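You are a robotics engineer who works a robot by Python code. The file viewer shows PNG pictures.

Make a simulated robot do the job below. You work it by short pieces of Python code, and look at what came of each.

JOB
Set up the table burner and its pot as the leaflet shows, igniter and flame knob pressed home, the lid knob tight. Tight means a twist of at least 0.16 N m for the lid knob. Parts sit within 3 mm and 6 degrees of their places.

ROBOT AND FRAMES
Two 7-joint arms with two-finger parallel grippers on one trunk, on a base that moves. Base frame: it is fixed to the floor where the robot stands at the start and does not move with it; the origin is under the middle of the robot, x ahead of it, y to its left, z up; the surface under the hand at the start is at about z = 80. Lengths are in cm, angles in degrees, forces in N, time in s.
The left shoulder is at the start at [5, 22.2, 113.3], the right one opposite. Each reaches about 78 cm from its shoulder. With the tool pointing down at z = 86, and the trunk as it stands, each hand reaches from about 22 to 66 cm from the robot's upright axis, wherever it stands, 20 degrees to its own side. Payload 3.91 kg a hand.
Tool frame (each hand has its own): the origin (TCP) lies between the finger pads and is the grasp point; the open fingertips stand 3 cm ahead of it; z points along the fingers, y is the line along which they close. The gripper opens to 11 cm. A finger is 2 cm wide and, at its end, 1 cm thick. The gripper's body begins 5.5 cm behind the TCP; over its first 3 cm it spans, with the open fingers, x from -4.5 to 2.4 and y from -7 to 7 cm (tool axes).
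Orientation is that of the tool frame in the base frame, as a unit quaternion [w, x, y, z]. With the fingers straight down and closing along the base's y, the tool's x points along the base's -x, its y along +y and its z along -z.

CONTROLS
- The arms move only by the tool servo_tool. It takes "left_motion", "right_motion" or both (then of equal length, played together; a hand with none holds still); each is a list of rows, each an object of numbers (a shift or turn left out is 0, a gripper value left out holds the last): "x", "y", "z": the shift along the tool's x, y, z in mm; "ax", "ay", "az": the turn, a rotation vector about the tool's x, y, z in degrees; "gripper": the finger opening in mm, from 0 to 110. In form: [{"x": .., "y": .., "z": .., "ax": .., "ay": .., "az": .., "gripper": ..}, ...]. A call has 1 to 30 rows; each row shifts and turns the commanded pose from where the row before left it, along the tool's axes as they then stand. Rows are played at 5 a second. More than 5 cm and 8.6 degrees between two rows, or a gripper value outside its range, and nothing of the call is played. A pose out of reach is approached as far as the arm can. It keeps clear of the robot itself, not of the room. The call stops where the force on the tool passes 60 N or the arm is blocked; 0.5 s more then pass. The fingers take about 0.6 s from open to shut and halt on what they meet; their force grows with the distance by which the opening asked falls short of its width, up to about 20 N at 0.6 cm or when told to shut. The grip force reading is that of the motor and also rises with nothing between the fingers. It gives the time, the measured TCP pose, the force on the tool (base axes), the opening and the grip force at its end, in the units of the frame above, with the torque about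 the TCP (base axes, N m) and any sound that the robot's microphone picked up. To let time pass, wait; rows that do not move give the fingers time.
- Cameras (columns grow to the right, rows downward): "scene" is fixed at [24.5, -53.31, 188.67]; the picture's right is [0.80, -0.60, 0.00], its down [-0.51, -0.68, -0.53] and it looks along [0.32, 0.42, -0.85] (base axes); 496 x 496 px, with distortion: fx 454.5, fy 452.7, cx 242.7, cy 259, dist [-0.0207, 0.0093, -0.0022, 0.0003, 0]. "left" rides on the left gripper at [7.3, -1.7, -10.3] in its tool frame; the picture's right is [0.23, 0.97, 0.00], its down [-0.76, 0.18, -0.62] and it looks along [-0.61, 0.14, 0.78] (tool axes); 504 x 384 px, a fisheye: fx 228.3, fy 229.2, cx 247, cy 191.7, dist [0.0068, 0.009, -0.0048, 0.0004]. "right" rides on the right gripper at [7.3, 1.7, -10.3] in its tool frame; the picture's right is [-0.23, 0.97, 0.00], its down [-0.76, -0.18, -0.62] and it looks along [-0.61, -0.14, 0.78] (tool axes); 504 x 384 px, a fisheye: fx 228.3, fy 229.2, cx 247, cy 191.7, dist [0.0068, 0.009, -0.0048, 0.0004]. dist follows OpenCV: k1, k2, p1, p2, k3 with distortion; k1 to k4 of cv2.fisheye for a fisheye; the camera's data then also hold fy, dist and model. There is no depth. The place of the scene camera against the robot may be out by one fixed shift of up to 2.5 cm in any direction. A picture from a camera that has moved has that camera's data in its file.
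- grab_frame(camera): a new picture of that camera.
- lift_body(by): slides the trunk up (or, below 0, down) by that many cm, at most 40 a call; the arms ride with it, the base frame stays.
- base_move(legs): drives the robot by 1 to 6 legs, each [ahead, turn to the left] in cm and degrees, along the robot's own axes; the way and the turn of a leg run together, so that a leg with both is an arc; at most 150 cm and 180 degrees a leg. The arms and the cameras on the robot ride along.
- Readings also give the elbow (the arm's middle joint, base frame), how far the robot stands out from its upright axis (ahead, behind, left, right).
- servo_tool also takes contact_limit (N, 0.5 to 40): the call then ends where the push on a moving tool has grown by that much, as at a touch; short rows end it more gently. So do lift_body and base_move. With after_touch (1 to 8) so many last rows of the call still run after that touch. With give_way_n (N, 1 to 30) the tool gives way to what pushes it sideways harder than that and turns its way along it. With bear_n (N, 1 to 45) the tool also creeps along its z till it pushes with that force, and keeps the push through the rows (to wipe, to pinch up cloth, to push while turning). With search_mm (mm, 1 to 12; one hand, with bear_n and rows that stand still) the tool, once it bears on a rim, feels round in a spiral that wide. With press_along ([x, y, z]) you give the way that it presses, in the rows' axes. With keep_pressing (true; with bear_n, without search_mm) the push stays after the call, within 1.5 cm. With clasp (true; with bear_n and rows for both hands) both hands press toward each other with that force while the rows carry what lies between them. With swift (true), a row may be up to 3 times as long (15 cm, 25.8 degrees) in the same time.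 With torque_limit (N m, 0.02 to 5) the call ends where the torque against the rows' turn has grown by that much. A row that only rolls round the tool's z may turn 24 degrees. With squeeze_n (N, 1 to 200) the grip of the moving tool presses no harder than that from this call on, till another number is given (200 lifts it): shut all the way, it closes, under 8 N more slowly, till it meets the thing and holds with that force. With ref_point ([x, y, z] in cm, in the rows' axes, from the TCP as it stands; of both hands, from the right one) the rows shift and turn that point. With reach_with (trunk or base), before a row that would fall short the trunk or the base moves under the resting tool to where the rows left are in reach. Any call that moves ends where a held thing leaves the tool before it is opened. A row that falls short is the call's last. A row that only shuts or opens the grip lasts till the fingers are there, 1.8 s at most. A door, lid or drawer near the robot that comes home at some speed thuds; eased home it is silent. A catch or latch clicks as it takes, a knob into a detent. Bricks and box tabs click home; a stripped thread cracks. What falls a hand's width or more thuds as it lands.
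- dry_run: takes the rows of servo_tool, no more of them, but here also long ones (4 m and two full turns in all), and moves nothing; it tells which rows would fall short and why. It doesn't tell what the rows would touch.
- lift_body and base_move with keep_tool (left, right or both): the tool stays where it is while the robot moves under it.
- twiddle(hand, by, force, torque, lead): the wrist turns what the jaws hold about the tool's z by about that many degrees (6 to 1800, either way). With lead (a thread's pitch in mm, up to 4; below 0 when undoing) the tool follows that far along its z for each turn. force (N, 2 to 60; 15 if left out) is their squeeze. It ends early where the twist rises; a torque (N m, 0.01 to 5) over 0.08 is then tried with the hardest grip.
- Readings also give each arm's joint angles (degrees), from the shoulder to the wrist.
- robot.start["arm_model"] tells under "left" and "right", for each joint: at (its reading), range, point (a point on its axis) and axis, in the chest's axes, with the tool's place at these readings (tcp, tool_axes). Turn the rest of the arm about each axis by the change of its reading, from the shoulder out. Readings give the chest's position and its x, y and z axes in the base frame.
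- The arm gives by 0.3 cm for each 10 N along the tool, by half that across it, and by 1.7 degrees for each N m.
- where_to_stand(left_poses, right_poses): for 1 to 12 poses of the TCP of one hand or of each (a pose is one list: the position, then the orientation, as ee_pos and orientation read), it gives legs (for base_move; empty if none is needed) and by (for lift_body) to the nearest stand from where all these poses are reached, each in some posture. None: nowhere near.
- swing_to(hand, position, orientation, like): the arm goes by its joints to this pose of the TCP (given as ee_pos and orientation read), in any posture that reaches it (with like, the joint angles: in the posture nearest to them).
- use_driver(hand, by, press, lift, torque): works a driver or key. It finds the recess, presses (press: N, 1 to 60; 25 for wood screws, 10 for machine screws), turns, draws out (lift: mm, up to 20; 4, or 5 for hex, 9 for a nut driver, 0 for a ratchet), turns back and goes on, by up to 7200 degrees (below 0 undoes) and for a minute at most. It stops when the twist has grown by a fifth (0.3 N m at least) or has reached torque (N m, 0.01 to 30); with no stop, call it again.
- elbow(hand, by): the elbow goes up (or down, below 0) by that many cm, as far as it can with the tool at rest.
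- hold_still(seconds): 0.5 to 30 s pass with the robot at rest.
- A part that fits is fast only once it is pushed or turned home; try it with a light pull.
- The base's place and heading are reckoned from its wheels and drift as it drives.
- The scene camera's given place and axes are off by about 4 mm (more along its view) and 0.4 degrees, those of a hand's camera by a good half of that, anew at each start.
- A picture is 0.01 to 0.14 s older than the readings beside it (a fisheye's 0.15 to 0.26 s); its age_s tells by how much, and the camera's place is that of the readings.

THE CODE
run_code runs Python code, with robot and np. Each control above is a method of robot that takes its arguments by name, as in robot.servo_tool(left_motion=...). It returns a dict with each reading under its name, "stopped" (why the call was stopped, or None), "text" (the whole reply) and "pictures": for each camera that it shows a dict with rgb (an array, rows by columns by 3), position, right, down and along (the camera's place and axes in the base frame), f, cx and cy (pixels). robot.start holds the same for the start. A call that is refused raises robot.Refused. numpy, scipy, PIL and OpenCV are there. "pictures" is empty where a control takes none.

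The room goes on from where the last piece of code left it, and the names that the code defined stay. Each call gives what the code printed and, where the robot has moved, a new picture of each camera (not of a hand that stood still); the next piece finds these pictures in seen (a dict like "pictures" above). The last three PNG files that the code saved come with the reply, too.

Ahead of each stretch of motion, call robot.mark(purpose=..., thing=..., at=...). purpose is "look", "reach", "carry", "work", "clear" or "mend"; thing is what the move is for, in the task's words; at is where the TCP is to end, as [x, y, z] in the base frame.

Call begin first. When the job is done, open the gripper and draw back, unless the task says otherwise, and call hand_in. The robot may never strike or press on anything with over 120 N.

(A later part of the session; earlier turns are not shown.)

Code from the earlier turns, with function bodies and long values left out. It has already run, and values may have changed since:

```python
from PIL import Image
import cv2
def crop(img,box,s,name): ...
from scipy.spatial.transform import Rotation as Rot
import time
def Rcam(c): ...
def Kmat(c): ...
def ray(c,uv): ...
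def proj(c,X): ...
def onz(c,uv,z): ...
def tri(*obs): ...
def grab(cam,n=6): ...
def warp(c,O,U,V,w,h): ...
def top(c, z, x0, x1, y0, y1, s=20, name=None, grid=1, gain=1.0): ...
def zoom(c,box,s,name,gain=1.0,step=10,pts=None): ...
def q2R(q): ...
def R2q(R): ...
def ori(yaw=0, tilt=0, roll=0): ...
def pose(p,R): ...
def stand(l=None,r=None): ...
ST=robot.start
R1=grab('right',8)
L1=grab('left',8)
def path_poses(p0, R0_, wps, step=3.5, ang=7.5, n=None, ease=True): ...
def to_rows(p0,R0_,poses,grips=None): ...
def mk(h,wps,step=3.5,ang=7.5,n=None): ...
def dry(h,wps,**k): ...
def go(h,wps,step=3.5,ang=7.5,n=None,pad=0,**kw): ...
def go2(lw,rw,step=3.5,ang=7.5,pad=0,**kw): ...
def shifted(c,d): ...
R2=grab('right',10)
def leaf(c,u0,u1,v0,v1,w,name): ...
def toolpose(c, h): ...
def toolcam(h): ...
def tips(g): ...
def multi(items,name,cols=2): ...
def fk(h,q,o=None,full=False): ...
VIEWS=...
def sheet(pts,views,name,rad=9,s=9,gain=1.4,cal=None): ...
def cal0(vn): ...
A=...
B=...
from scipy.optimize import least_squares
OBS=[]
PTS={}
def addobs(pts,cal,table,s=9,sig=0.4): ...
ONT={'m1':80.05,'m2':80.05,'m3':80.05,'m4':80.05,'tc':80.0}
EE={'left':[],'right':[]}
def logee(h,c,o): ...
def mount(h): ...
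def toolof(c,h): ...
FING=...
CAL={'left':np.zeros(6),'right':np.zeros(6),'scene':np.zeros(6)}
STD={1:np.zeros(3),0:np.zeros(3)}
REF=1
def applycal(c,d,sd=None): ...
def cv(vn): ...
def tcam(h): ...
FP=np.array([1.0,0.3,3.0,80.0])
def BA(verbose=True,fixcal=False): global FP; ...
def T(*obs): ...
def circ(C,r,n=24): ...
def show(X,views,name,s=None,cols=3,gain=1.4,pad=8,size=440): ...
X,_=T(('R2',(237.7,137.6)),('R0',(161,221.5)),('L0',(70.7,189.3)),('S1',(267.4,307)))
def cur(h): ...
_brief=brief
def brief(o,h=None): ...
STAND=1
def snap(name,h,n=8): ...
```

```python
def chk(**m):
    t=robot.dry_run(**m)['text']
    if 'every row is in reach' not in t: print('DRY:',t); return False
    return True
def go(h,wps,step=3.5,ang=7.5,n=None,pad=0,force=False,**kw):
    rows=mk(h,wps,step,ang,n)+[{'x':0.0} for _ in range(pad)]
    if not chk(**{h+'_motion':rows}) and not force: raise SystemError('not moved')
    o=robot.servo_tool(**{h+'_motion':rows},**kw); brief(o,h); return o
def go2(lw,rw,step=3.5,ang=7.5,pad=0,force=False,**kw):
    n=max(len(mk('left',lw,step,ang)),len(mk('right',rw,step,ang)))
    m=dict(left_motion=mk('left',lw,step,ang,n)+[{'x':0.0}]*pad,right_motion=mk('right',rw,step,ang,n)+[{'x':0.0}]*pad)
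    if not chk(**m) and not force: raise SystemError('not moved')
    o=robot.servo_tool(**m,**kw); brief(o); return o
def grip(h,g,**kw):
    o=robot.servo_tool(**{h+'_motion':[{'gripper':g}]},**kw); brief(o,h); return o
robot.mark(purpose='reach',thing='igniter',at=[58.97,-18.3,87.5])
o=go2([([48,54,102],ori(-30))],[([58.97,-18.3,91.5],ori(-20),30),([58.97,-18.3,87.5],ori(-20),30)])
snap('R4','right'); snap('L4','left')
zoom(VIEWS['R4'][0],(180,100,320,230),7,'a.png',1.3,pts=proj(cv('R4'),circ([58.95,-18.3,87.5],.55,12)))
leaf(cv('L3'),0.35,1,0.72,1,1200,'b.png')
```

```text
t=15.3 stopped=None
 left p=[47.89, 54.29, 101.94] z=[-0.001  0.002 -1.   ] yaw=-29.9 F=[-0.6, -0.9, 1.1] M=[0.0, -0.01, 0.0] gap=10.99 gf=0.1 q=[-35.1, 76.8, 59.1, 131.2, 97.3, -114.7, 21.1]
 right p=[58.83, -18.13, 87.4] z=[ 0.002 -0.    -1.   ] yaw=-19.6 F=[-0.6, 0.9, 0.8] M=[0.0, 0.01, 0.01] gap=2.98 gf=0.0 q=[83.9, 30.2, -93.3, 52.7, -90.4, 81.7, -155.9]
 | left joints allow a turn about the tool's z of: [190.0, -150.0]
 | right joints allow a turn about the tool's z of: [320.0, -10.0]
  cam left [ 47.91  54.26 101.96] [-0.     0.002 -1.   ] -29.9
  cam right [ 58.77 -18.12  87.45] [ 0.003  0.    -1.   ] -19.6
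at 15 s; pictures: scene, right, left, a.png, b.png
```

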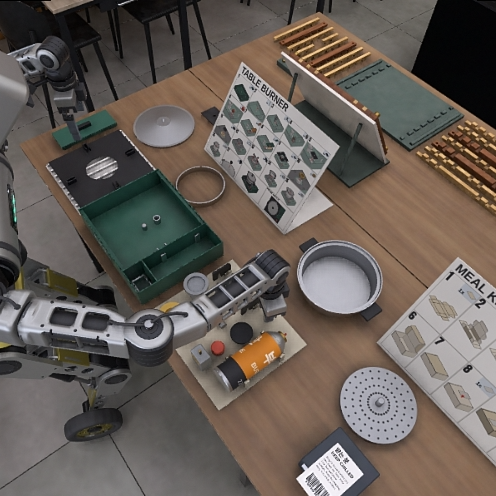

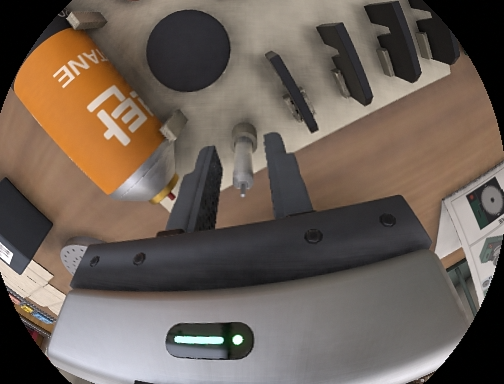

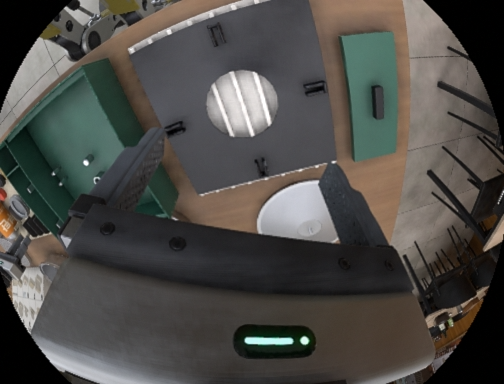

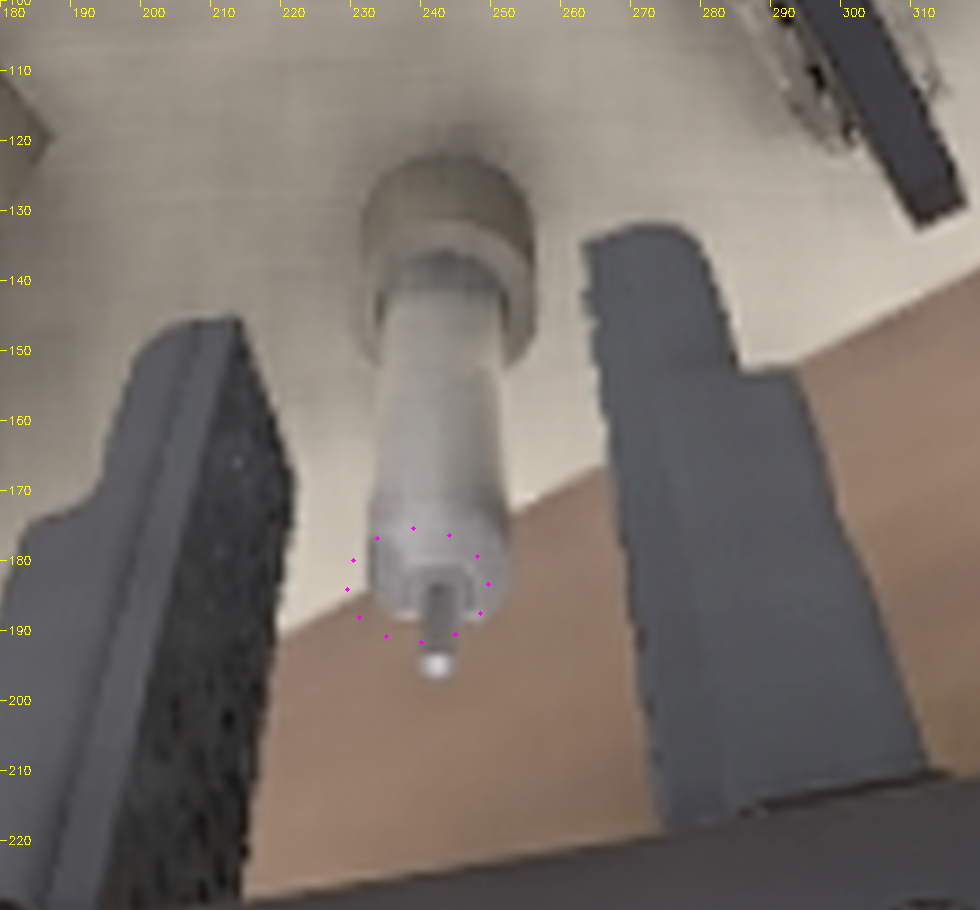

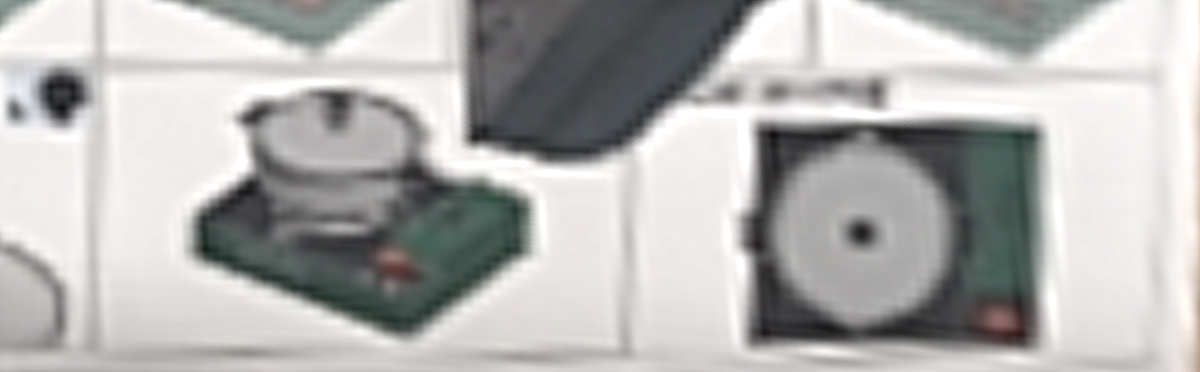

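```python
def ob(nm,sig=0.4,**kv):
    if nm not in PTS: PTS[nm]=tri(*[(cv(v),uv) for v,uv in kv.items()])[0].astype(float)
    for v,uv in kv.items(): OBS.append((v,nm,np.array(uv,float),sig))
FING+= [('right',2.98,(-1,1),(214,145.2),.4),('right',2.98,(-1,-1),(222.3,168.5),.6),('right',2.98,(1,1),(263,134.6),.5)]
ob('igtip',R2=(237.9,143.5),R3=(245.2,136.3),R4=(242.3,194.8),S1=(268.3,304.8))
ob('igtop',0.7,R2=(237.7,137.6),R3=(244.7,130.5),R4=(242.6,180.5),R0=(161,221.5),L0=(70.7,189.3),S1=(267.4,307))
sheet({k:PTS[k] for k in ['m2','m3','BR','BL','lf','ph','pin','sock']},['R3','R4','L3','L4'],'a.png',cal=cv)
PS={k:PTS[k].copy() for k in PTS}; CV={v:cv(v) for v in VIEWS}
BA(); print(PTS['igtip'],PTS['igtop'])
```

```text
rms 0.64 FP [ 0.95  0.2   3.02 80.3 ] [0.02 0.04 0.08 0.14]
left [-0.14 -0.19  0.19  0.05  0.35  0.09] [0.04 0.06 0.07 0.12 0.09 0.09]
right [ 0.22  0.23  0.48  0.28  0.35 -0.07] [0.03 0.06 0.09 0.14 0.09 0.08]
scene [ 0.36 -0.08  0.76 -0.23  0.08 -0.11] [0.49 0.46 0.35 0.21 0.23 0.13]
{1: array([0., 0., 0.]), 0: array([-0.01,  0.61, -0.31])}
bad [('R0', 'm2', array([ 0.3, -1. ]))]
fing [[0.0, -0.5], [0.2, 0.6], [0.2, 0.2], [-0.0, 0.3], [-0.4, 0.4], [-0.2, -0.1], [-0.4, -0.6], [-0.1, 0.3], [0.2, -0.2], [-0.1, -0.6], [-0.1, 0.4], [0.1, -0.5]]
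[ 59.2221032  -18.31783619  88.17067882] [ 59.16094628 -18.32421697  87.01398166]
at 15 s; pictures: a.png
```

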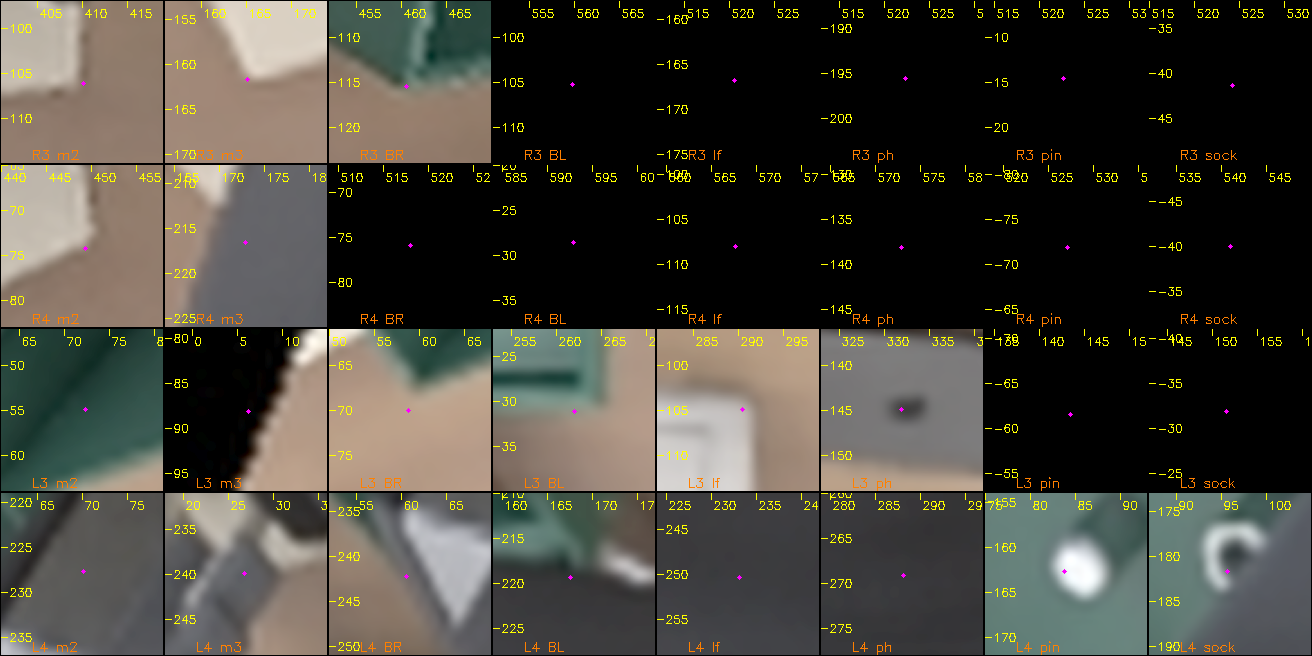

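```python
addobs(PS,lambda v:CV[v],{'R3':dict(m2=(-1,7),m3=(2,4),BR=(1,5)),'R4':dict(m2=(13,-6)),'L3':dict(BR=(8,-14),BL=(32,-3),lf=(15,-12),ph=(7,-1)),'L4':dict(pin=(15,-1),sock=(10,-13))},sig=0.5)
BA()
for k,v in PTS.items(): print(k,v.round(2),[(vn,(proj(cv(vn),PTS[nm])-uv).round(1).tolist()) for vn,nm,uv,sg in OBS if nm==k])
for h in EE: print(h,np.array([e[0] for e in EE[h]]).round(2),mount(h)[0])
```

```text
rms 0.76 FP [ 0.94  0.17  3.04 80.27] [0.02 0.04 0.08 0.13]
left [-0.16 -0.18  0.23  0.14  0.42 -0.03] [0.04 0.06 0.07 0.11 0.09 0.08]
right [ 0.22  0.2   0.61  0.27  0.35 -0.17] [0.03 0.06 0.08 0.12 0.09 0.08]
scene [ 0.43  0.09  1.   -0.17  0.07 -0.16] [0.47 0.44 0.33 0.2  0.22 0.13]
{1: array([0., 0., 0.]), 0: array([-0.02,  0.56, -0.29])}
bad []
fing [[-0.3, -0.6], [0.6, 0.7], [0.2, 0.1], [-0.1, 0.2], [-0.4, 0.5], [0.1, -0.2], [-0.2, -0.9], [-0.2, 0.5], [0.1, -0.2], [-0.0, -0.6], [-0.2, 0.4], [-0.0, -0.4]]
m1 [35.83  1.58 80.31] [('S1', [0.1, -0.3]), ('R0', [-0.0, -0.3]), ('L0', [-0.2, 0.2])]
m2 [62.81  1.61 80.36] [('S1', [-0.0, -0.0]), ('R0', [0.4, -0.8]), ('R2', [0.0, 0.4]), ('R3', [0.3, -0.7]), ('R4', [-1.0, 0.5])]
m3 [ 63.02 -29.83  80.32] [('S1', [0.3, -0.4]), ('R2', [-0.0, 0.0]), ('R3', [-0.1, -0.3])]
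m4 [ 35.87 -29.9   80.3 ] [('S1', [-0.3, -0.1]), ('R0', [-0.1, 0.2]), ('L0', [-0.1, -0.1]), ('R1', [-0.3, 0.0]), ('L1', [0.2, 0.2])]
pin [48.49 24.66 82.74] [('S', [0.0, -0.1]), ('R0', [0.2, 0.3]), ('L0', [0.0, -0.4]), ('R1', [-0.3, 0.2]), ('L1', [0.8, 0.3]), ('L4', [-0.8, -0.6])]
sock [52.62 24.63 82.9 ] [('S', [-0.0, 0.0]), ('R0', [0.0, -0.2]), ('L0', [-0.0, -0.4]), ('R1', [-0.0, 0.2]), ('L1', [0.5, 0.0]), ('L4', [-0.3, 0.6])]
f1 [47.18 15.   83.43] [('S', [-0.2, 0.1]), ('R0', [0.1, 0.4]), ('L0', [-0.6, -0.3]), ('R1', [-0.0, -0.1]), ('L1', [0.4, 0.0])]
f2 [49.67 14.95 83.6 ] [('S', [-0.0, 0.0]), ('L0', [-0.5, -0.5]), ('R1', [0.0, -0.1]), ('L1', [-0.0, 0.1])]
BR [61.65  4.17 86.78] [('S1', [0.8, 0.8]), ('R0', [-0.1, 0.4]), ('R1', [0.9, 0.0]), ('R2', [0.2, -0.3]), ('R3', [-0.2, -0.5]), ('L3', [-0.1, 0.6])]
tc [32.62 79.78 80.27] [('S1', [-0.6, 0.8]), ('L0', [-0.1, 0.8]), ('L1', [0.0, 0.1])]
ph [92.32 52.6  80.31] [('S1', [0.1, -0.1]), ('R1', [-0.0, -0.3]), ('L2', [-0.0, 0.1]), ('L3', [-0.1, 0.0])]
lf [80.39 41.72 80.09] [('S1', [-0.3, 0.2]), ('R1', [0.0, -0.2]), ('L1', [0.5, -0.3]), ('R2', [-0.4, 0.1]), ('L2', [0.2, -0.1]), ('L3', [-0.6, 1.0])]
BL [61.54 37.34 86.75] [('S', [0.7, -0.2]), ('R0', [-0.3, 0.3]), ('R1', [0.2, -0.5]), ('L1', [1.1, -0.3]), ('L3', [-0.5, 0.1])]
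FR [35.52  4.21 87.05] [('R0', [0.6, 0.1]), ('L0', [-0.7, -0.5]), ('R1', [0.1, 0.2]), ('L1', [-0.3, -0.6])]
igtip [ 59.27 -18.33  88.06] [('R2', [-0.1, -0.1]), ('R3', [0.3, 0.2]), ('R4', [-0.1, -0.0]), ('S1', [-0.1, 0.3])]
igtop [ 59.2  -18.34  86.93] [('R2', [0.3, 0.1]), ('R3', [0.6, -0.6]), ('R4', [-0.8, 0.7]), ('R0', [1.1, -0.5]), ('L0', [1.1, 0.2]), ('S1', [0.3, 0.3])]
left [[  7.15  -1.73 -10.3 ]
 [  7.27  -1.52 -10.35]
 [  7.27  -1.64 -10.37]
 [  7.35  -1.64 -10.27]
 [  7.23  -1.67 -10.33]] [  7.25498114  -1.65       -10.32534892]
right [[  7.32   1.76 -10.23]
 [  7.23   1.81 -10.19]
 [  7.34   1.85 -10.22]
 [  7.29   1.65 -10.26]
 [  7.38   1.73 -10.29]] [  7.31076444   1.75       -10.25      ]
at 15 s; pictures: none, as the robot has not moved
```

```python
def rowsto(h,wps,**k): return mk(h,wps,**k)
def play(h,rows,**kw):
    if not chk(**{h+'_motion':rows}): raise SystemError('not moved')
    o=robot.servo_tool(**{h+'_motion':rows},**kw); brief(o,h); return o
o=play('right',mk('right',[([59.22,-18.33,87.05],ori(-20),20)],n=2)+[{'gripper':0}])
snap('R5','right')
robot.mark(purpose='carry',thing='igniter',at=[52.6,24.6,91])
o=go('right',[(cur('right')[0]+[0,0,4],ori(-20))],step=1.5)
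snap('R6','right')
multi([(VIEWS['R5'][0],(200,100,290,220),7,1.3,None),(VIEWS['R6'][0],(200,100,290,220),7,1.3,None)],'a.png')
```

```text
t=16.6 stopped=None
 right p=[59.25, -18.46, 87.18] z=[-0.005 -0.007 -1.   ] yaw=-19.9 F=[1.0, 0.3, 0.0] M=[0.0, 0.01, 0.01] gap=1.1 gf=20.3 q=[83.6, 28.4, -93.4, 49.4, -90.5, 81.7, -156.9]
 | right joints allow a turn about the tool's z of: [330.0, -10.0]
  cam right [ 59.26 -18.37  87.2 ] [-0.002 -0.007 -1.   ] -20.1
t=18.3 stopped=None
 right p=[59.19, -18.3, 91.1] z=[-0.005  0.005 -1.   ] yaw=-20.0 F=[0.4, 0.8, -0.5] M=[-0.02, 0.01, 0.01] gap=1.1 gf=19.9 q=[87.3, 29.6, -92.2, 51.3, -89.3, 86.0, -156.4]
 | right joints allow a turn about the tool's z of: [330.0, -10.0]
  cam right [ 59.21 -18.3   91.1 ] [-0.005  0.005 -1.   ] -20.0
at 18 s; pictures: scene, right, a.png
```

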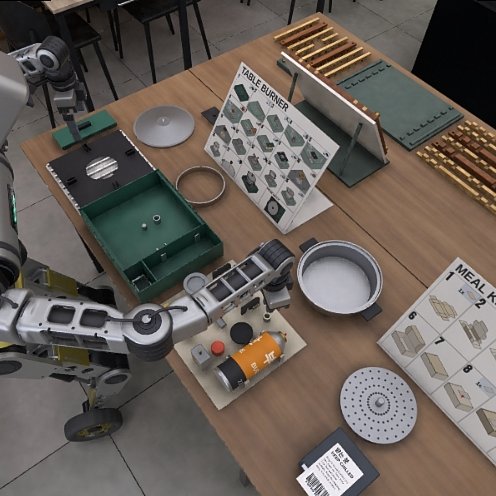

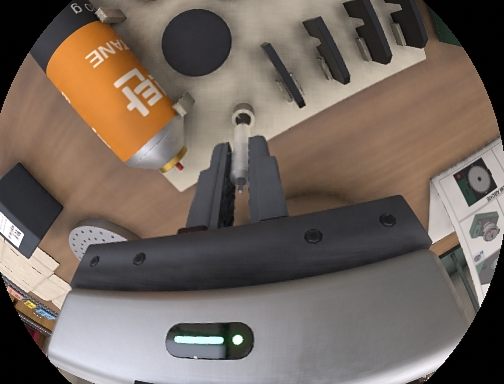

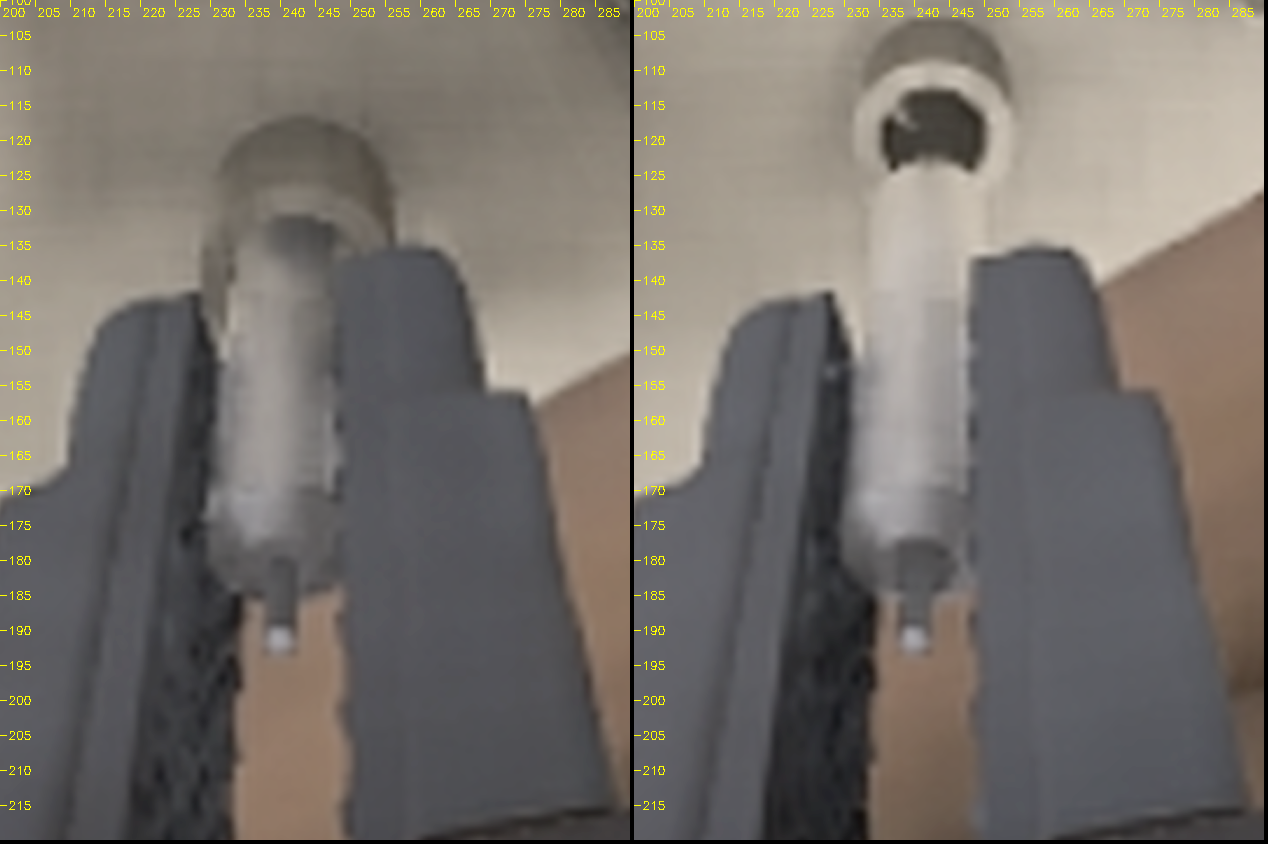

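```python
FING+=[('right',1.1,(-1,1),(228,141.5),.4),('right',1.1,(1,1),(247.8,136.8),.5)]
o=go('right',[([58.5,-14,96.5],ori(-20)),([53.5,18,97],ori(-10)),([52.62,24.63,95],ori(-10)),([52.62,24.63,91.2],ori(-10))])
snap('R7','right'); snap('L7','left')
p,R=cur('right'); tip=p+R.apply([0,0,6.7])
multi([(VIEWS['R7'][0],(200,70,290,170),7,1.3,proj(cv('R7'),np.vstack([circ(PTS['sock'],1,16),[PTS['pin']],circ(tip,.6,12)]))),(VIEWS['L7'][0],(60,150,130,228),9,1.3,proj(cv('L7'),np.vstack([circ(PTS['sock'],1,16),circ(tip,.6,12)])))],'a.png')
```

```text
t=22.3 stopped=None
 right p=[52.68, 24.41, 91.21] z=[ 0.002  0.002 -1.   ] yaw=-10.1 F=[-0.8, -0.6, -0.8] M=[-0.03, -0.01, 0.0] gap=1.1 gf=19.9 q=[88.2, -8.2, -94.4, 74.9, -90.7, 85.4, -105.0]
 | right joints allow a turn about the tool's z of: [270.0, -60.0]
  cam right [52.68 24.46 91.17] [ 0.002  0.002 -1.   ] -10.1
at 22 s; pictures: scene, right, a.png
```

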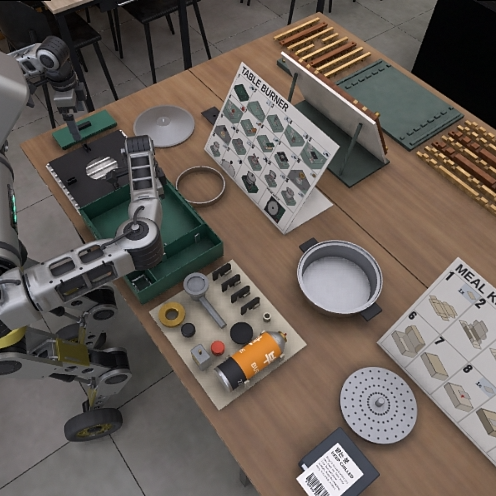

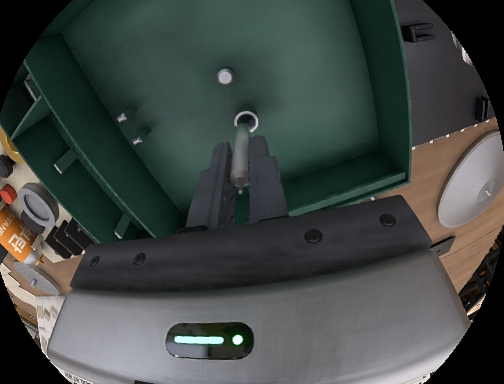

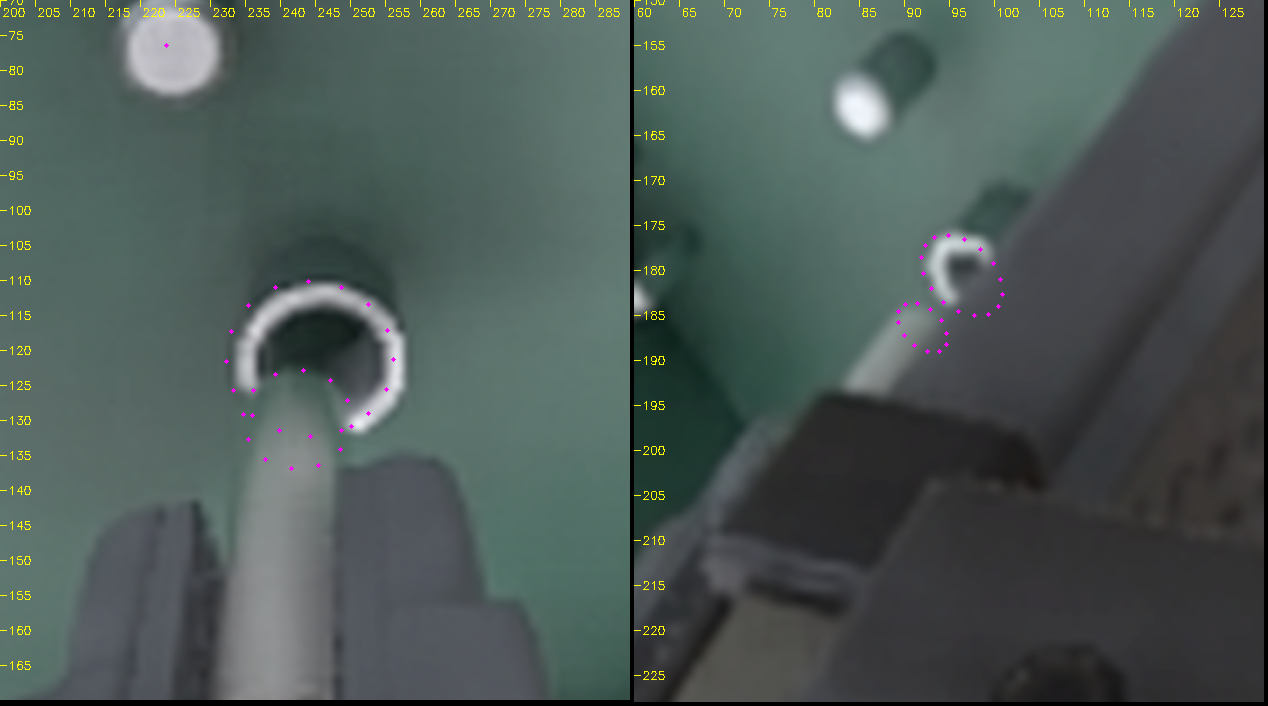

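```python
import inspect
ob('sock',0.25,R7=(245.6,121.3)); ob('pin',0.25,R7=(224.7,77.0))
sheet({k:PTS[k] for k in ['f1','f2','BL','BR','ph']},['R7'],'b.png',cal=cv); PS={k:PTS[k].copy() for k in PTS}; CV={v:cv(v) for v in VIEWS}
BA(); print(PTS['sock'],PTS['pin'])
c=cv('R7'); S=onz(c,(245.6,121.3),PTS['sock'][2]); print(S)
tgt=np.array([S[0],S[1],0]); 
rows=mk('right',[(tgt+[0,0,90.3],ori(-10))],n=2)+[{'x':0}]
o=play('right',rows)
snap('R8','right'); p,R=cur('right'); tip=p+R.apply([0,0,6.7]); print(tip)
multi([(VIEWS['R8'][0],(215,95,275,160),10,1.3,proj(cv('R8'),np.vstack([circ(S,1,16),circ(tip,.6,12)])))],'a.png')
```

```text
rms 0.78 FP [ 0.94  0.17  3.06 80.23] [0.02 0.03 0.08 0.13]
left [-0.17 -0.21  0.26  0.1   0.48  0.  ] [0.03 0.06 0.06 0.09 0.07 0.07]
right [ 0.21  0.19  0.61  0.28  0.41 -0.11] [0.02 0.06 0.08 0.1  0.08 0.07]
scene [ 0.43  0.17  1.06 -0.13  0.06 -0.14] [0.48 0.44 0.33 0.2  0.22 0.13]
{1: array([0., 0., 0.]), 0: array([-0.02,  0.57, -0.28])}
bad [('L1', 'pin', array([1. , 0.4]))]
fing [[-0.3, -0.5], [0.4, 0.6], [0.1, 0.2], [-0.1, 0.3], [-0.5, 0.4], [-0.0, -0.2], [-0.3, -0.9], [-0.2, 0.4], [0.1, -0.2], [-0.1, -0.6], [-0.2, 0.4], [-0.1, -0.4], [0.2, -0.1], [0.2, 0.4]]
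[52.67704347 24.73621924 82.82231825] [48.55064812 24.7231529  82.68857702]
[52.67977652 24.74997582 82.82231825]
t=23.1 stopped=None
 right p=[52.65, 24.65, 90.2] z=[ 0.002  0.002 -1.   ] yaw=-10.1 F=[0.1, 0.5, 0.2] M=[0.0, 0.0, -0.02] gap=1.1 gf=19.7 q=[87.3, -8.8, -95.1, 74.2, -91.3, 84.6, -105.0]
 | right joints allow a turn about the tool's z of: [270.0, -60.0]
  cam right [52.72 24.75 90.26] [ 0.002 -0.    -1.   ] -10.1
[52.72704641 24.7448605  83.56279559]
at 23 s; pictures: scene, right, b.png, a.png
```

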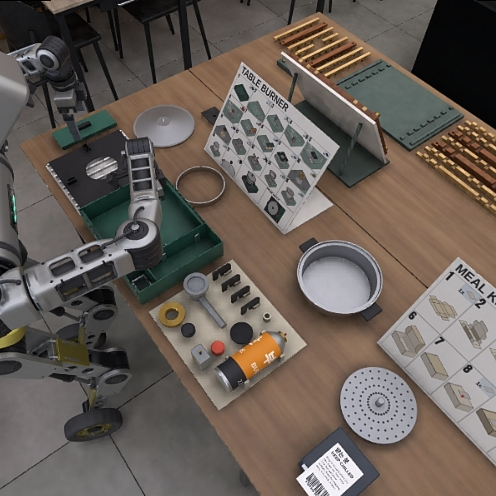

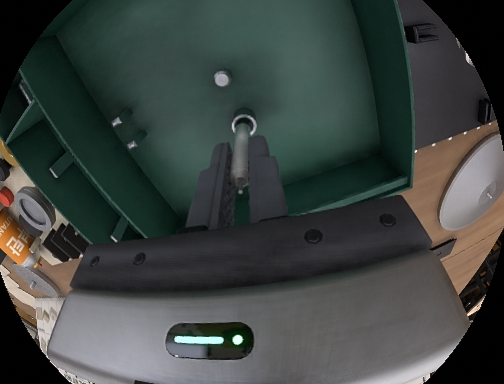

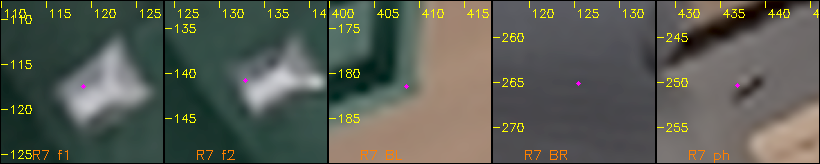

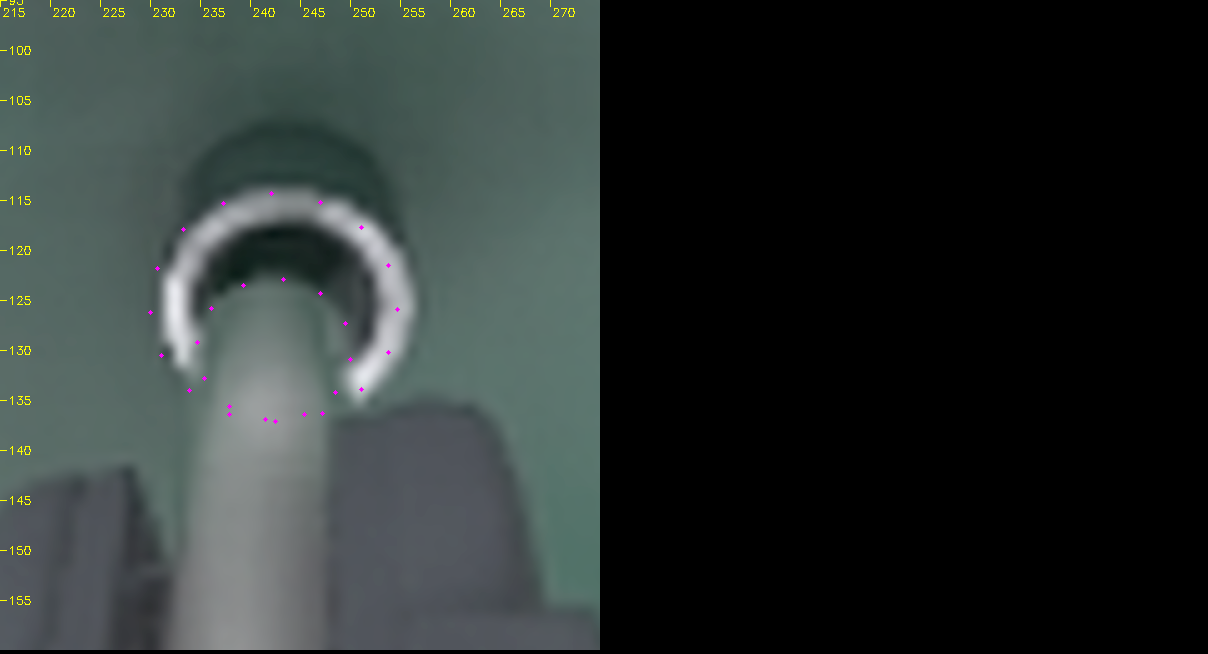

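```python
S=onz(cv('R8'),(243.8,125.6),82.82); print(S)
robot.mark(purpose='work',thing='igniter',at=[52.68,24.8,87.4])
rows=mk('right',[([S[0],S[1],89.8],ori(-10)),([S[0],S[1],87.0],ori(-10))],step=0.3)
o=play('right',rows,contact_limit=6)
snap('R9','right'); zoom(VIEWS['R9'][0],(205,100,285,200),8,'a.png',1.4)
```

```text
[52.69709417 24.87172142 82.82      ]
t=26.1 stopped=stopped in row 12 (right hand): the force on the tool changed by as much as was asked; the commanded pose now lies on the row's line, as far along as the tool got
 right p=[52.93, 24.78, 87.6] z=[ 0.004 -0.    -1.   ] yaw=-10.1 F=[2.9, -1.6, -0.4] M=[-0.07, -0.04, 0.05] gap=1.1 gf=20.3 q=[84.7, -9.4, -97.4, 72.7, -93.2, 82.2, -105.5]
 | right joints allow a turn about the tool's z of: [280.0, -60.0]
 | heard: snap
 | stopped in row 12 (right hand): the force on the tool changed by as much as was asked; the commanded pose now lies on the row's line, as far along as the tool got
  cam right [52.89 24.76 87.39] [ 0.004 -0.001 -1.   ] -10.1
at 26 s; pictures: scene, right, a.png
```

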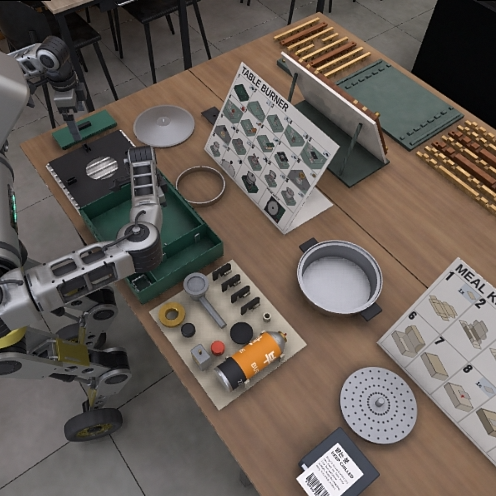

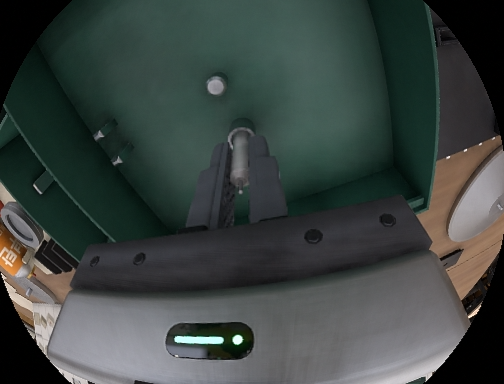

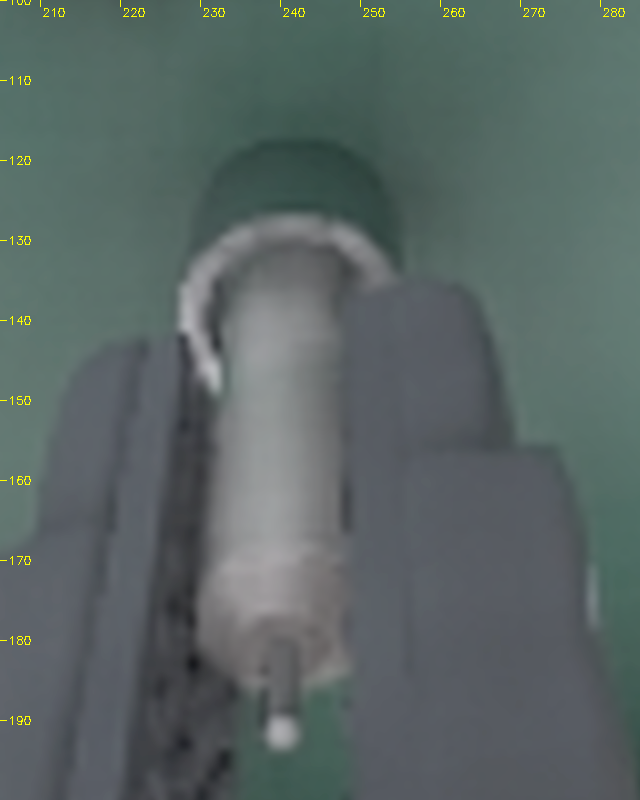

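```python
o=play('right',[{'z':1.5}]*5,contact_limit=12)
z0=cur('right')[0][2]
o=play('right',[{'z':-1.0}]*8,contact_limit=4)
print(cur('right')[0][2]-z0)
snap('R10','right'); zoom(VIEWS['R10'][0],(205,100,285,200),8,'a.png',1.4)
```

```text
t=27.7 stopped=stopped in row 5 (right hand): the force on the tool changed by as much as was asked; the commanded pose now lies on the row's line, as far along as the tool got
 right p=[52.93, 24.78, 87.6] z=[ 0.004 -0.    -1.   ] yaw=-10.1 F=[2.3, -1.3, 0.8] M=[-0.05, -0.03, 0.03] gap=1.1 gf=19.9 q=[84.7, -9.3, -97.4, 72.7, -93.2, 82.1, -105.5]
 | right joints allow a turn about the tool's z of: [280.0, -60.0]
 | stopped in row 5 (right hand): the force on the tool changed by as much as was asked; the commanded pose now lies on the row's line, as far along as the tool got
  cam right [52.89 24.76 87.39] [ 0.004 -0.    -1.   ] -10.1
t=29.0 stopped=stopped in row 4 (right hand): the force on the tool changed by as much as was asked; the commanded pose now lies on the row's line, as far along as the tool got
 right p=[52.92, 24.78, 87.6] z=[ 0.004 -0.    -1.   ] yaw=-10.1 F=[2.4, -1.8, 0.1] M=[-0.04, -0.02, 0.04] gap=1.1 gf=19.8 q=[84.7, -9.3, -97.4, 72.7, -93.2, 82.1, -105.5]
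 | right joints allow a turn about the tool's z of: [280.0, -60.0]
 | stopped in row 4 (right hand): the force on the tool changed by as much as was asked; the commanded pose now lies on the row's line, as far along as the tool got
  cam right [52.89 24.76 87.39] [ 0.005 -0.    -1.   ] -10.1
0.0028003671243226336
at 29 s; pictures: scene, a.png
```

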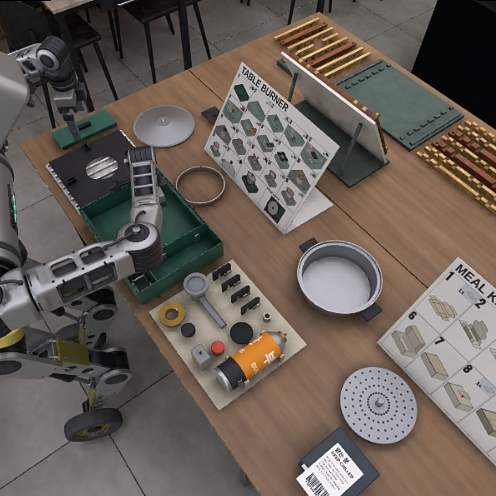

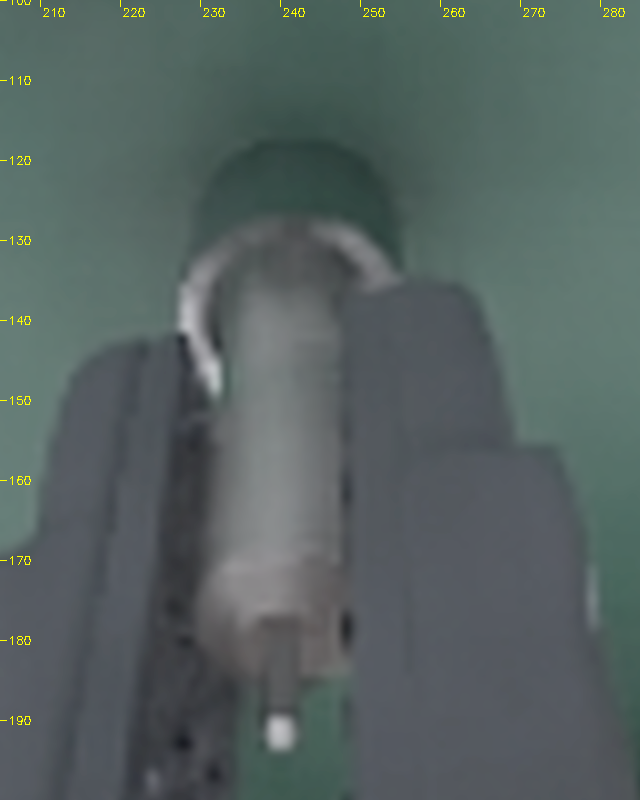

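```python
from scipy.ndimage import map_coordinates, gaussian_filter
VO={}  # per-view offset (world xyz cm + rotvec deg)
_cv0=cv
def cv(vn):
    c,h,st=VIEWS[vn]; c=applycal(c,CAL[h],None if h=='scene' else STD[st])
    if vn in VO: c=applycal(c,VO[vn])
    return c
def BA(verbose=True,fixcal=False,only=None):
    global FP
    names=list(PTS); sts=[s for s in STD if s!=REF]; hs=['left','right','scene']
    byv={}
    for vn,nm,uv,sg in OBS: byv.setdefault(vn,[]).append((names.index(nm),uv,sg))
    byv={k:(np.array([a[0] for a in v]),np.array([a[1] for a in v]),np.array([a[2] for a in v])) for k,v in byv.items()}
    vs=[v for v in byv if VIEWS[v][1]!='scene']
    x0=np.concatenate([CAL[h] for h in hs]+[FP]+[STD[s] for s in sts]+[VO.get(v,np.zeros(6)) for v in vs]+[PTS[n] for n in names]); c0=x0[:22].copy()
    P0=np.array([PTS[n] for n in names]); mts={h:mount(h) for h in hs[:2]}; i1=22+3*len(sts); i2=i1+6*len(vs)
    def un(x):
        for i,h in enumerate(hs): CAL[h]=x[6*i:6*i+6].copy()
        for i,s in enumerate(sts): STD[s]=x[22+3*i:25+3*i].copy()
        for i,v in enumerate(vs): VO[v]=x[i1+6*i:i1+6*i+6].copy()
        return x[18:22],x[i2:].reshape(-1,3)
    def f(x):
        fp,P=un(x); r=[]
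        for vn,(ix,uv,sg) in byv.items(): r.append(((proj(cv(vn),P[ix])-uv)/sg[:,None]).ravel())
        tc={}
        for h in hs[:2]:
            c=dict(R2); c['position']=mts[h][0]; c['right'],c['down'],c['along']=mts[h][1].as_matrix().T; tc[h]=applycal(c,CAL[h])
        for h,g,(sy,sx),uv,sg in FING: r.append((proj(tc[h],np.array([sx*fp[0],sy*(g+fp[1])/2,fp[2]]))-uv)/sg)
        for h in hs[:2]: r.append(CAL[h]/[.25,.25,.4,.25,.25,.25])
        r.append(CAL['scene']/[1.5,1.5,1.5,.4,.4,.4]); r.append((fp-[1,.3,3,80])/[.1,.2,.1,.5])
        r.append([(P[names.index(n)][2]-fp[3]-(z-80))/0.05 for n,z in ONT.items() if n in names])
        r.append(((P-P0)/20).ravel()); r.append((x[i1:i2].reshape(-1,6)/[.07,.07,.07,.08,.08,.08]).ravel())
        if fixcal: r.append((x[:22]-c0)*1000)
        return np.concatenate(r)
    s=least_squares(f,x0,loss='soft_l1',f_scale=1.5,max_nfev=12); fp,P=un(s.x); FP=fp.copy()
    for n,p in zip(names,P): PTS[n]=p.copy()
    if verbose:
        sd=np.sqrt(np.diag(np.linalg.inv(s.jac.T@s.jac)))
        print('rms',np.sqrt(np.mean(s.fun[:2*len(OBS)]**2)).round(2),'FP',FP.round(2),sd[18:22].round(2))
        for i,h in enumerate(hs): print(h,CAL[h].round(2),sd[6*i:6*i+6].round(2))
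        print({k:v.round(2) for k,v in STD.items()})
        print('bad',[(vn,nm,(proj(cv(vn),PTS[nm])-uv).round(1)) for vn,nm,uv,sg in OBS if np.linalg.norm(proj(cv(vn),PTS[nm])-uv)>2.5*sg])
def edges(c,X,Xn,search,thr):
    # X points on curve, Xn = X + small tangent step
    uv=proj(c,X); t=proj(c,Xn)-uv; t/=np.linalg.norm(t,axis=1)[:,None]+1e-12; n=np.c_[t[:,1],-t[:,0]]
    ss=np.arange(-search-1,search+1.01,0.25); g=uv[:,None]+ss[None,:,None]*n[:,None]
    im=np.sqrt(c['rgb'].astype(float))*16
    prof=0
    for dt in (-0.6,0,0.6):
        gg=g+dt*t[:,None]
        prof=prof+np.stack([map_coordinates(im[...,k],[gg[...,1],gg[...,0]],order=1,mode='nearest') for k in range(3)],-1)/3
    d=np.linalg.norm(prof[:,4:]-prof[:,:-4],axis=2); s2=ss[2:-2]
    k=np.argmax(d*np.exp(-0.5*(s2/(search*1.0))**2),1); ok=(k>1)&(k<len(s2)-2)&(d[np.arange(len(k)),k]>thr)
    H,W=im.shape[:2]; ok&=(uv[:,0]>3)&(uv[:,0]<W-4)&(uv[:,1]>3)&(uv[:,1]<H-4)
    k=np.clip(k,2,len(s2)-3); idx=k[:,None]+np.arange(-2,3); w=np.take_along_axis(d,idx,1); w=w-w.min(1)[:,None]+1e-6
    off=(w*s2[idx]).sum(1)/w.sum(1)
    return uv+off[:,None]*n,n,ok
def fitm(model,x0,views,prior=None,search=(3,2,1.5),thr=8,verbose=True):
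    # model(x,view)->(X,Xn)
    x=np.array(x0,float); xp=x.copy(); prior=np.ones(len(x))*2 if prior is None else np.array(prior,float)
    cams={v:cv(v) for v in views}
    for s in search:
        E={v:edges(cams[v],*model(x,v),s,thr) for v in views}
        def res(x,v): e,n,ok=E[v]; return ((proj(cams[v],model(x,v)[0])-e)*n).sum(1)[ok]
        r=least_squares(lambda x:np.concatenate([res(x,v) for v in views]+[(x-xp)/prior]),x,loss='cauchy',f_scale=0.5); x=r.x
    if verbose: print(x.round(2),{v:(int(E[v][2].sum()),round(float(np.median(np.abs(res(x,v)))),2) if E[v][2].any() else None) for v in views})
    return x
def cmodel(n=48,arcs=None):
    def m(x,v):
        a=np.linspace(0,2*np.pi,n,endpoint=False) if not arcs or v not in arcs else np.radians(np.linspace(*arcs[v],n))
        f=lambda a:x[:3]+np.c_[x[3]*np.cos(a),x[3]*np.sin(a),0*a]
        return f(a),f(a+0.01)
    return m
ob('sock',0.25,R8=(243.8,125.6))
addobs(PS,lambda v:CV[v],{'R7':dict(BL=(12,9),ph=(11,4))},sig=0.5)
t=time.time(); BA(); print(time.time()-t,{k:v.round(2) for k,v in PTS.items()})
X,e=T(('R0',(229.5,154)),('R1',(148,143)),('S1',(195.5,283))); print(X,e)
bx=fitm(cmodel(),[*X,3.2],['R0','R1','R2','S1'])
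show(np.vstack([circ(bx[:3],bx[3]),circ([bx[0],bx[1],80.3],1.8)]),['R0','R1','R2','S1','R7','L1'],'a.png',pad=20)
```

```text
rms 0.56 FP [ 0.94  0.18  3.04 80.25] [0.02 0.03 0.08 0.15]
left [-0.14 -0.21  0.21  0.03  0.36  0.03] [0.04 0.07 0.08 0.14 0.11 0.09]
right [ 0.26  0.2   0.56  0.28  0.21 -0.06] [0.03 0.07 0.09 0.16 0.11 0.09]
scene [ 0.28  0.11  0.96 -0.14  0.11 -0.08] [0.5  0.45 0.38 0.2  0.23 0.13]
{1: array([0., 0., 0.]), 0: array([-0.02,  0.67, -0.26])}
bad []
8.972390413284302 {'m1': array([35.82,  1.7 , 80.29]), 'm2': array([62.85,  1.65, 80.33]), 'm3': array([ 62.94, -29.82,  80.31]), 'm4': array([ 35.82, -29.81,  80.28]), 'pin': array([48.52, 24.74, 82.82]), 'sock': array([52.63, 24.75, 82.94]), 'f1': array([47.21, 15.12, 83.43]), 'f2': array([49.71, 15.06, 83.56]), 'BR': array([61.65,  4.21, 86.81]), 'tc': array([32.71, 79.98, 80.25]), 'ph': array([92.24, 52.52, 80.53]), 'lf': array([80.46, 41.75, 80.13]), 'BL': array([61.54, 37.34, 86.93]), 'FR': array([35.52,  4.34, 87.06]), 'igtip': array([ 59.08, -18.28,  88.34]), 'igtop': array([ 59.06, -18.3 ,  87.13])}
[48.78 -1.71 86.37] [0.08, 0.2, 0.14]
[48.93 -1.88 86.49  3.23] {'R0': (47, 0.16), 'R1': (41, 0.29), 'R2': (28, 0.14), 'S1': (44, 0.36)}
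at 29 s; pictures: a.png
```

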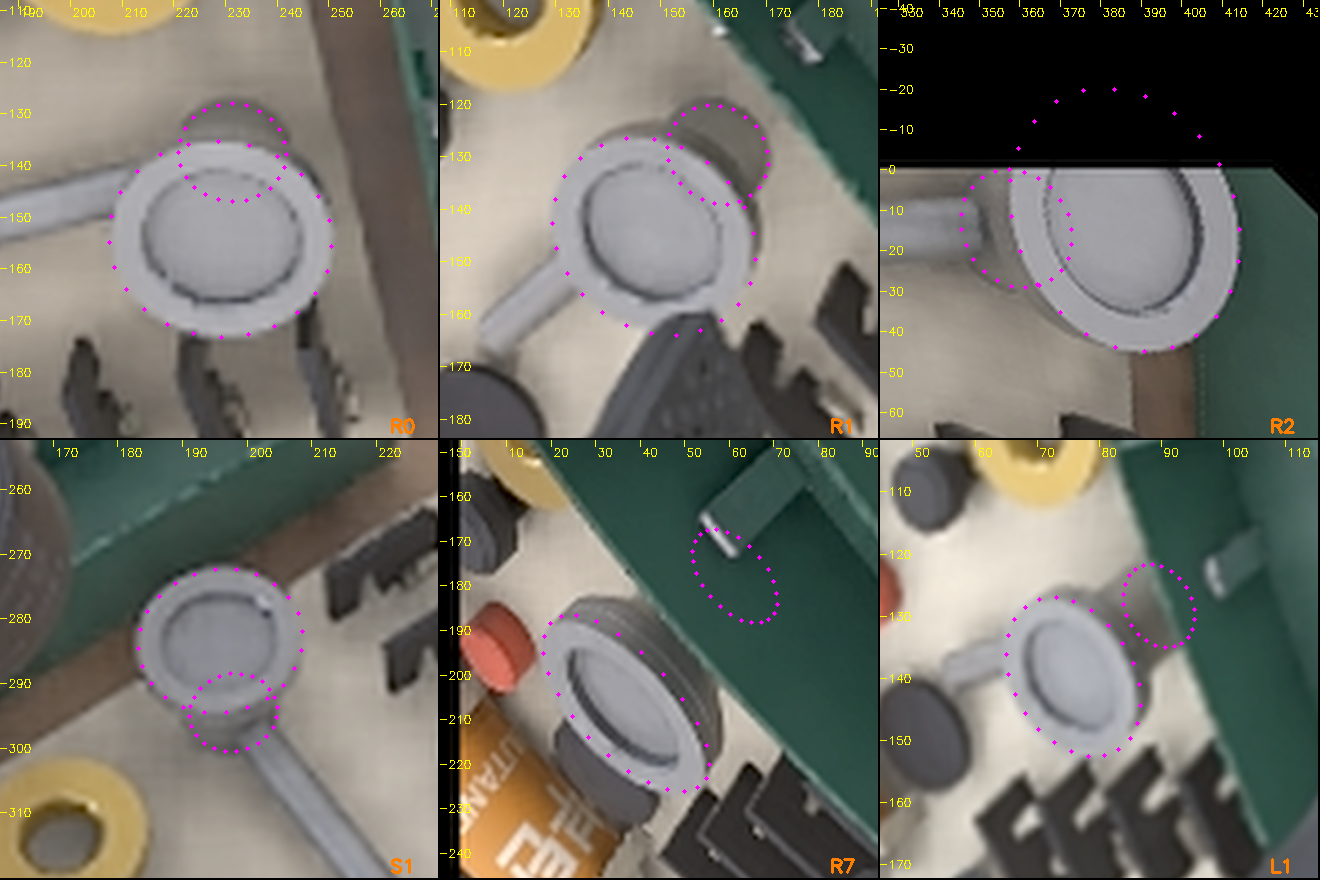

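```python
robot.mark(purpose='clear',thing='igniter',at=[52.8,24.7,94])
p,R=cur('right')
o=play('right',[{'gripper':26}])
robot.mark(purpose='reach',thing='burner',at=[48.9,-1.9,87.3])
o=go('right',[([p[0],p[1],93.5],ori(-10),26),([51,16,96],ori(-6),76),([48.9,-1.9,95],ori(0),76),([48.9,-1.9,93],ori(0),76)])
snap('R11','right')
bx=fitm(cmodel(),bx,['R0','R1','R2','S1','R11'])
show(np.vstack([circ(bx[:3],bx[3]),[[48.9,-14,82.5]]]),['R11'],'a.png',pad=20,size=1100)
```

```text
t=29.4 stopped=None
 right p=[52.65, 24.84, 87.46] z=[ 0.004 -0.    -1.   ] yaw=-10.1 F=[-0.1, -0.3, 0.2] M=[-0.01, -0.01, -0.02] gap=2.6 gf=0.0 q=[84.7, -9.4, -97.5, 72.9, -93.2, 82.1, -105.3]
 | right joints allow a turn about the tool's z of: [280.0, -60.0]
  cam right [52.66 24.96 87.51] [ 0.004  0.    -1.   ] -10.0
t=32.2 stopped=None
 right p=[49.14, -2.13, 93.33] z=[-0.002 -0.002 -1.   ] yaw=0.0 F=[0.0, 0.5, 0.4] M=[0.02, -0.01, 0.02] gap=7.61 gf=0.0 q=[89.7, 37.7, -91.9, 101.0, -90.7, 88.1, -134.8]
 | right joints allow a turn about the tool's z of: [300.0, -30.0]
  cam right [49.25 -2.2  93.35] [ 0.001 -0.003 -1.   ] -0.2
[48.95 -1.9  86.51  3.22] {'R0': (47, 0.23), 'R1': (40, 0.34), 'R2': (28, 0.12), 'S1': (44, 0.37), 'R11': (39, 0.65)}
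at 32 s; pictures: scene, right, a.png
```

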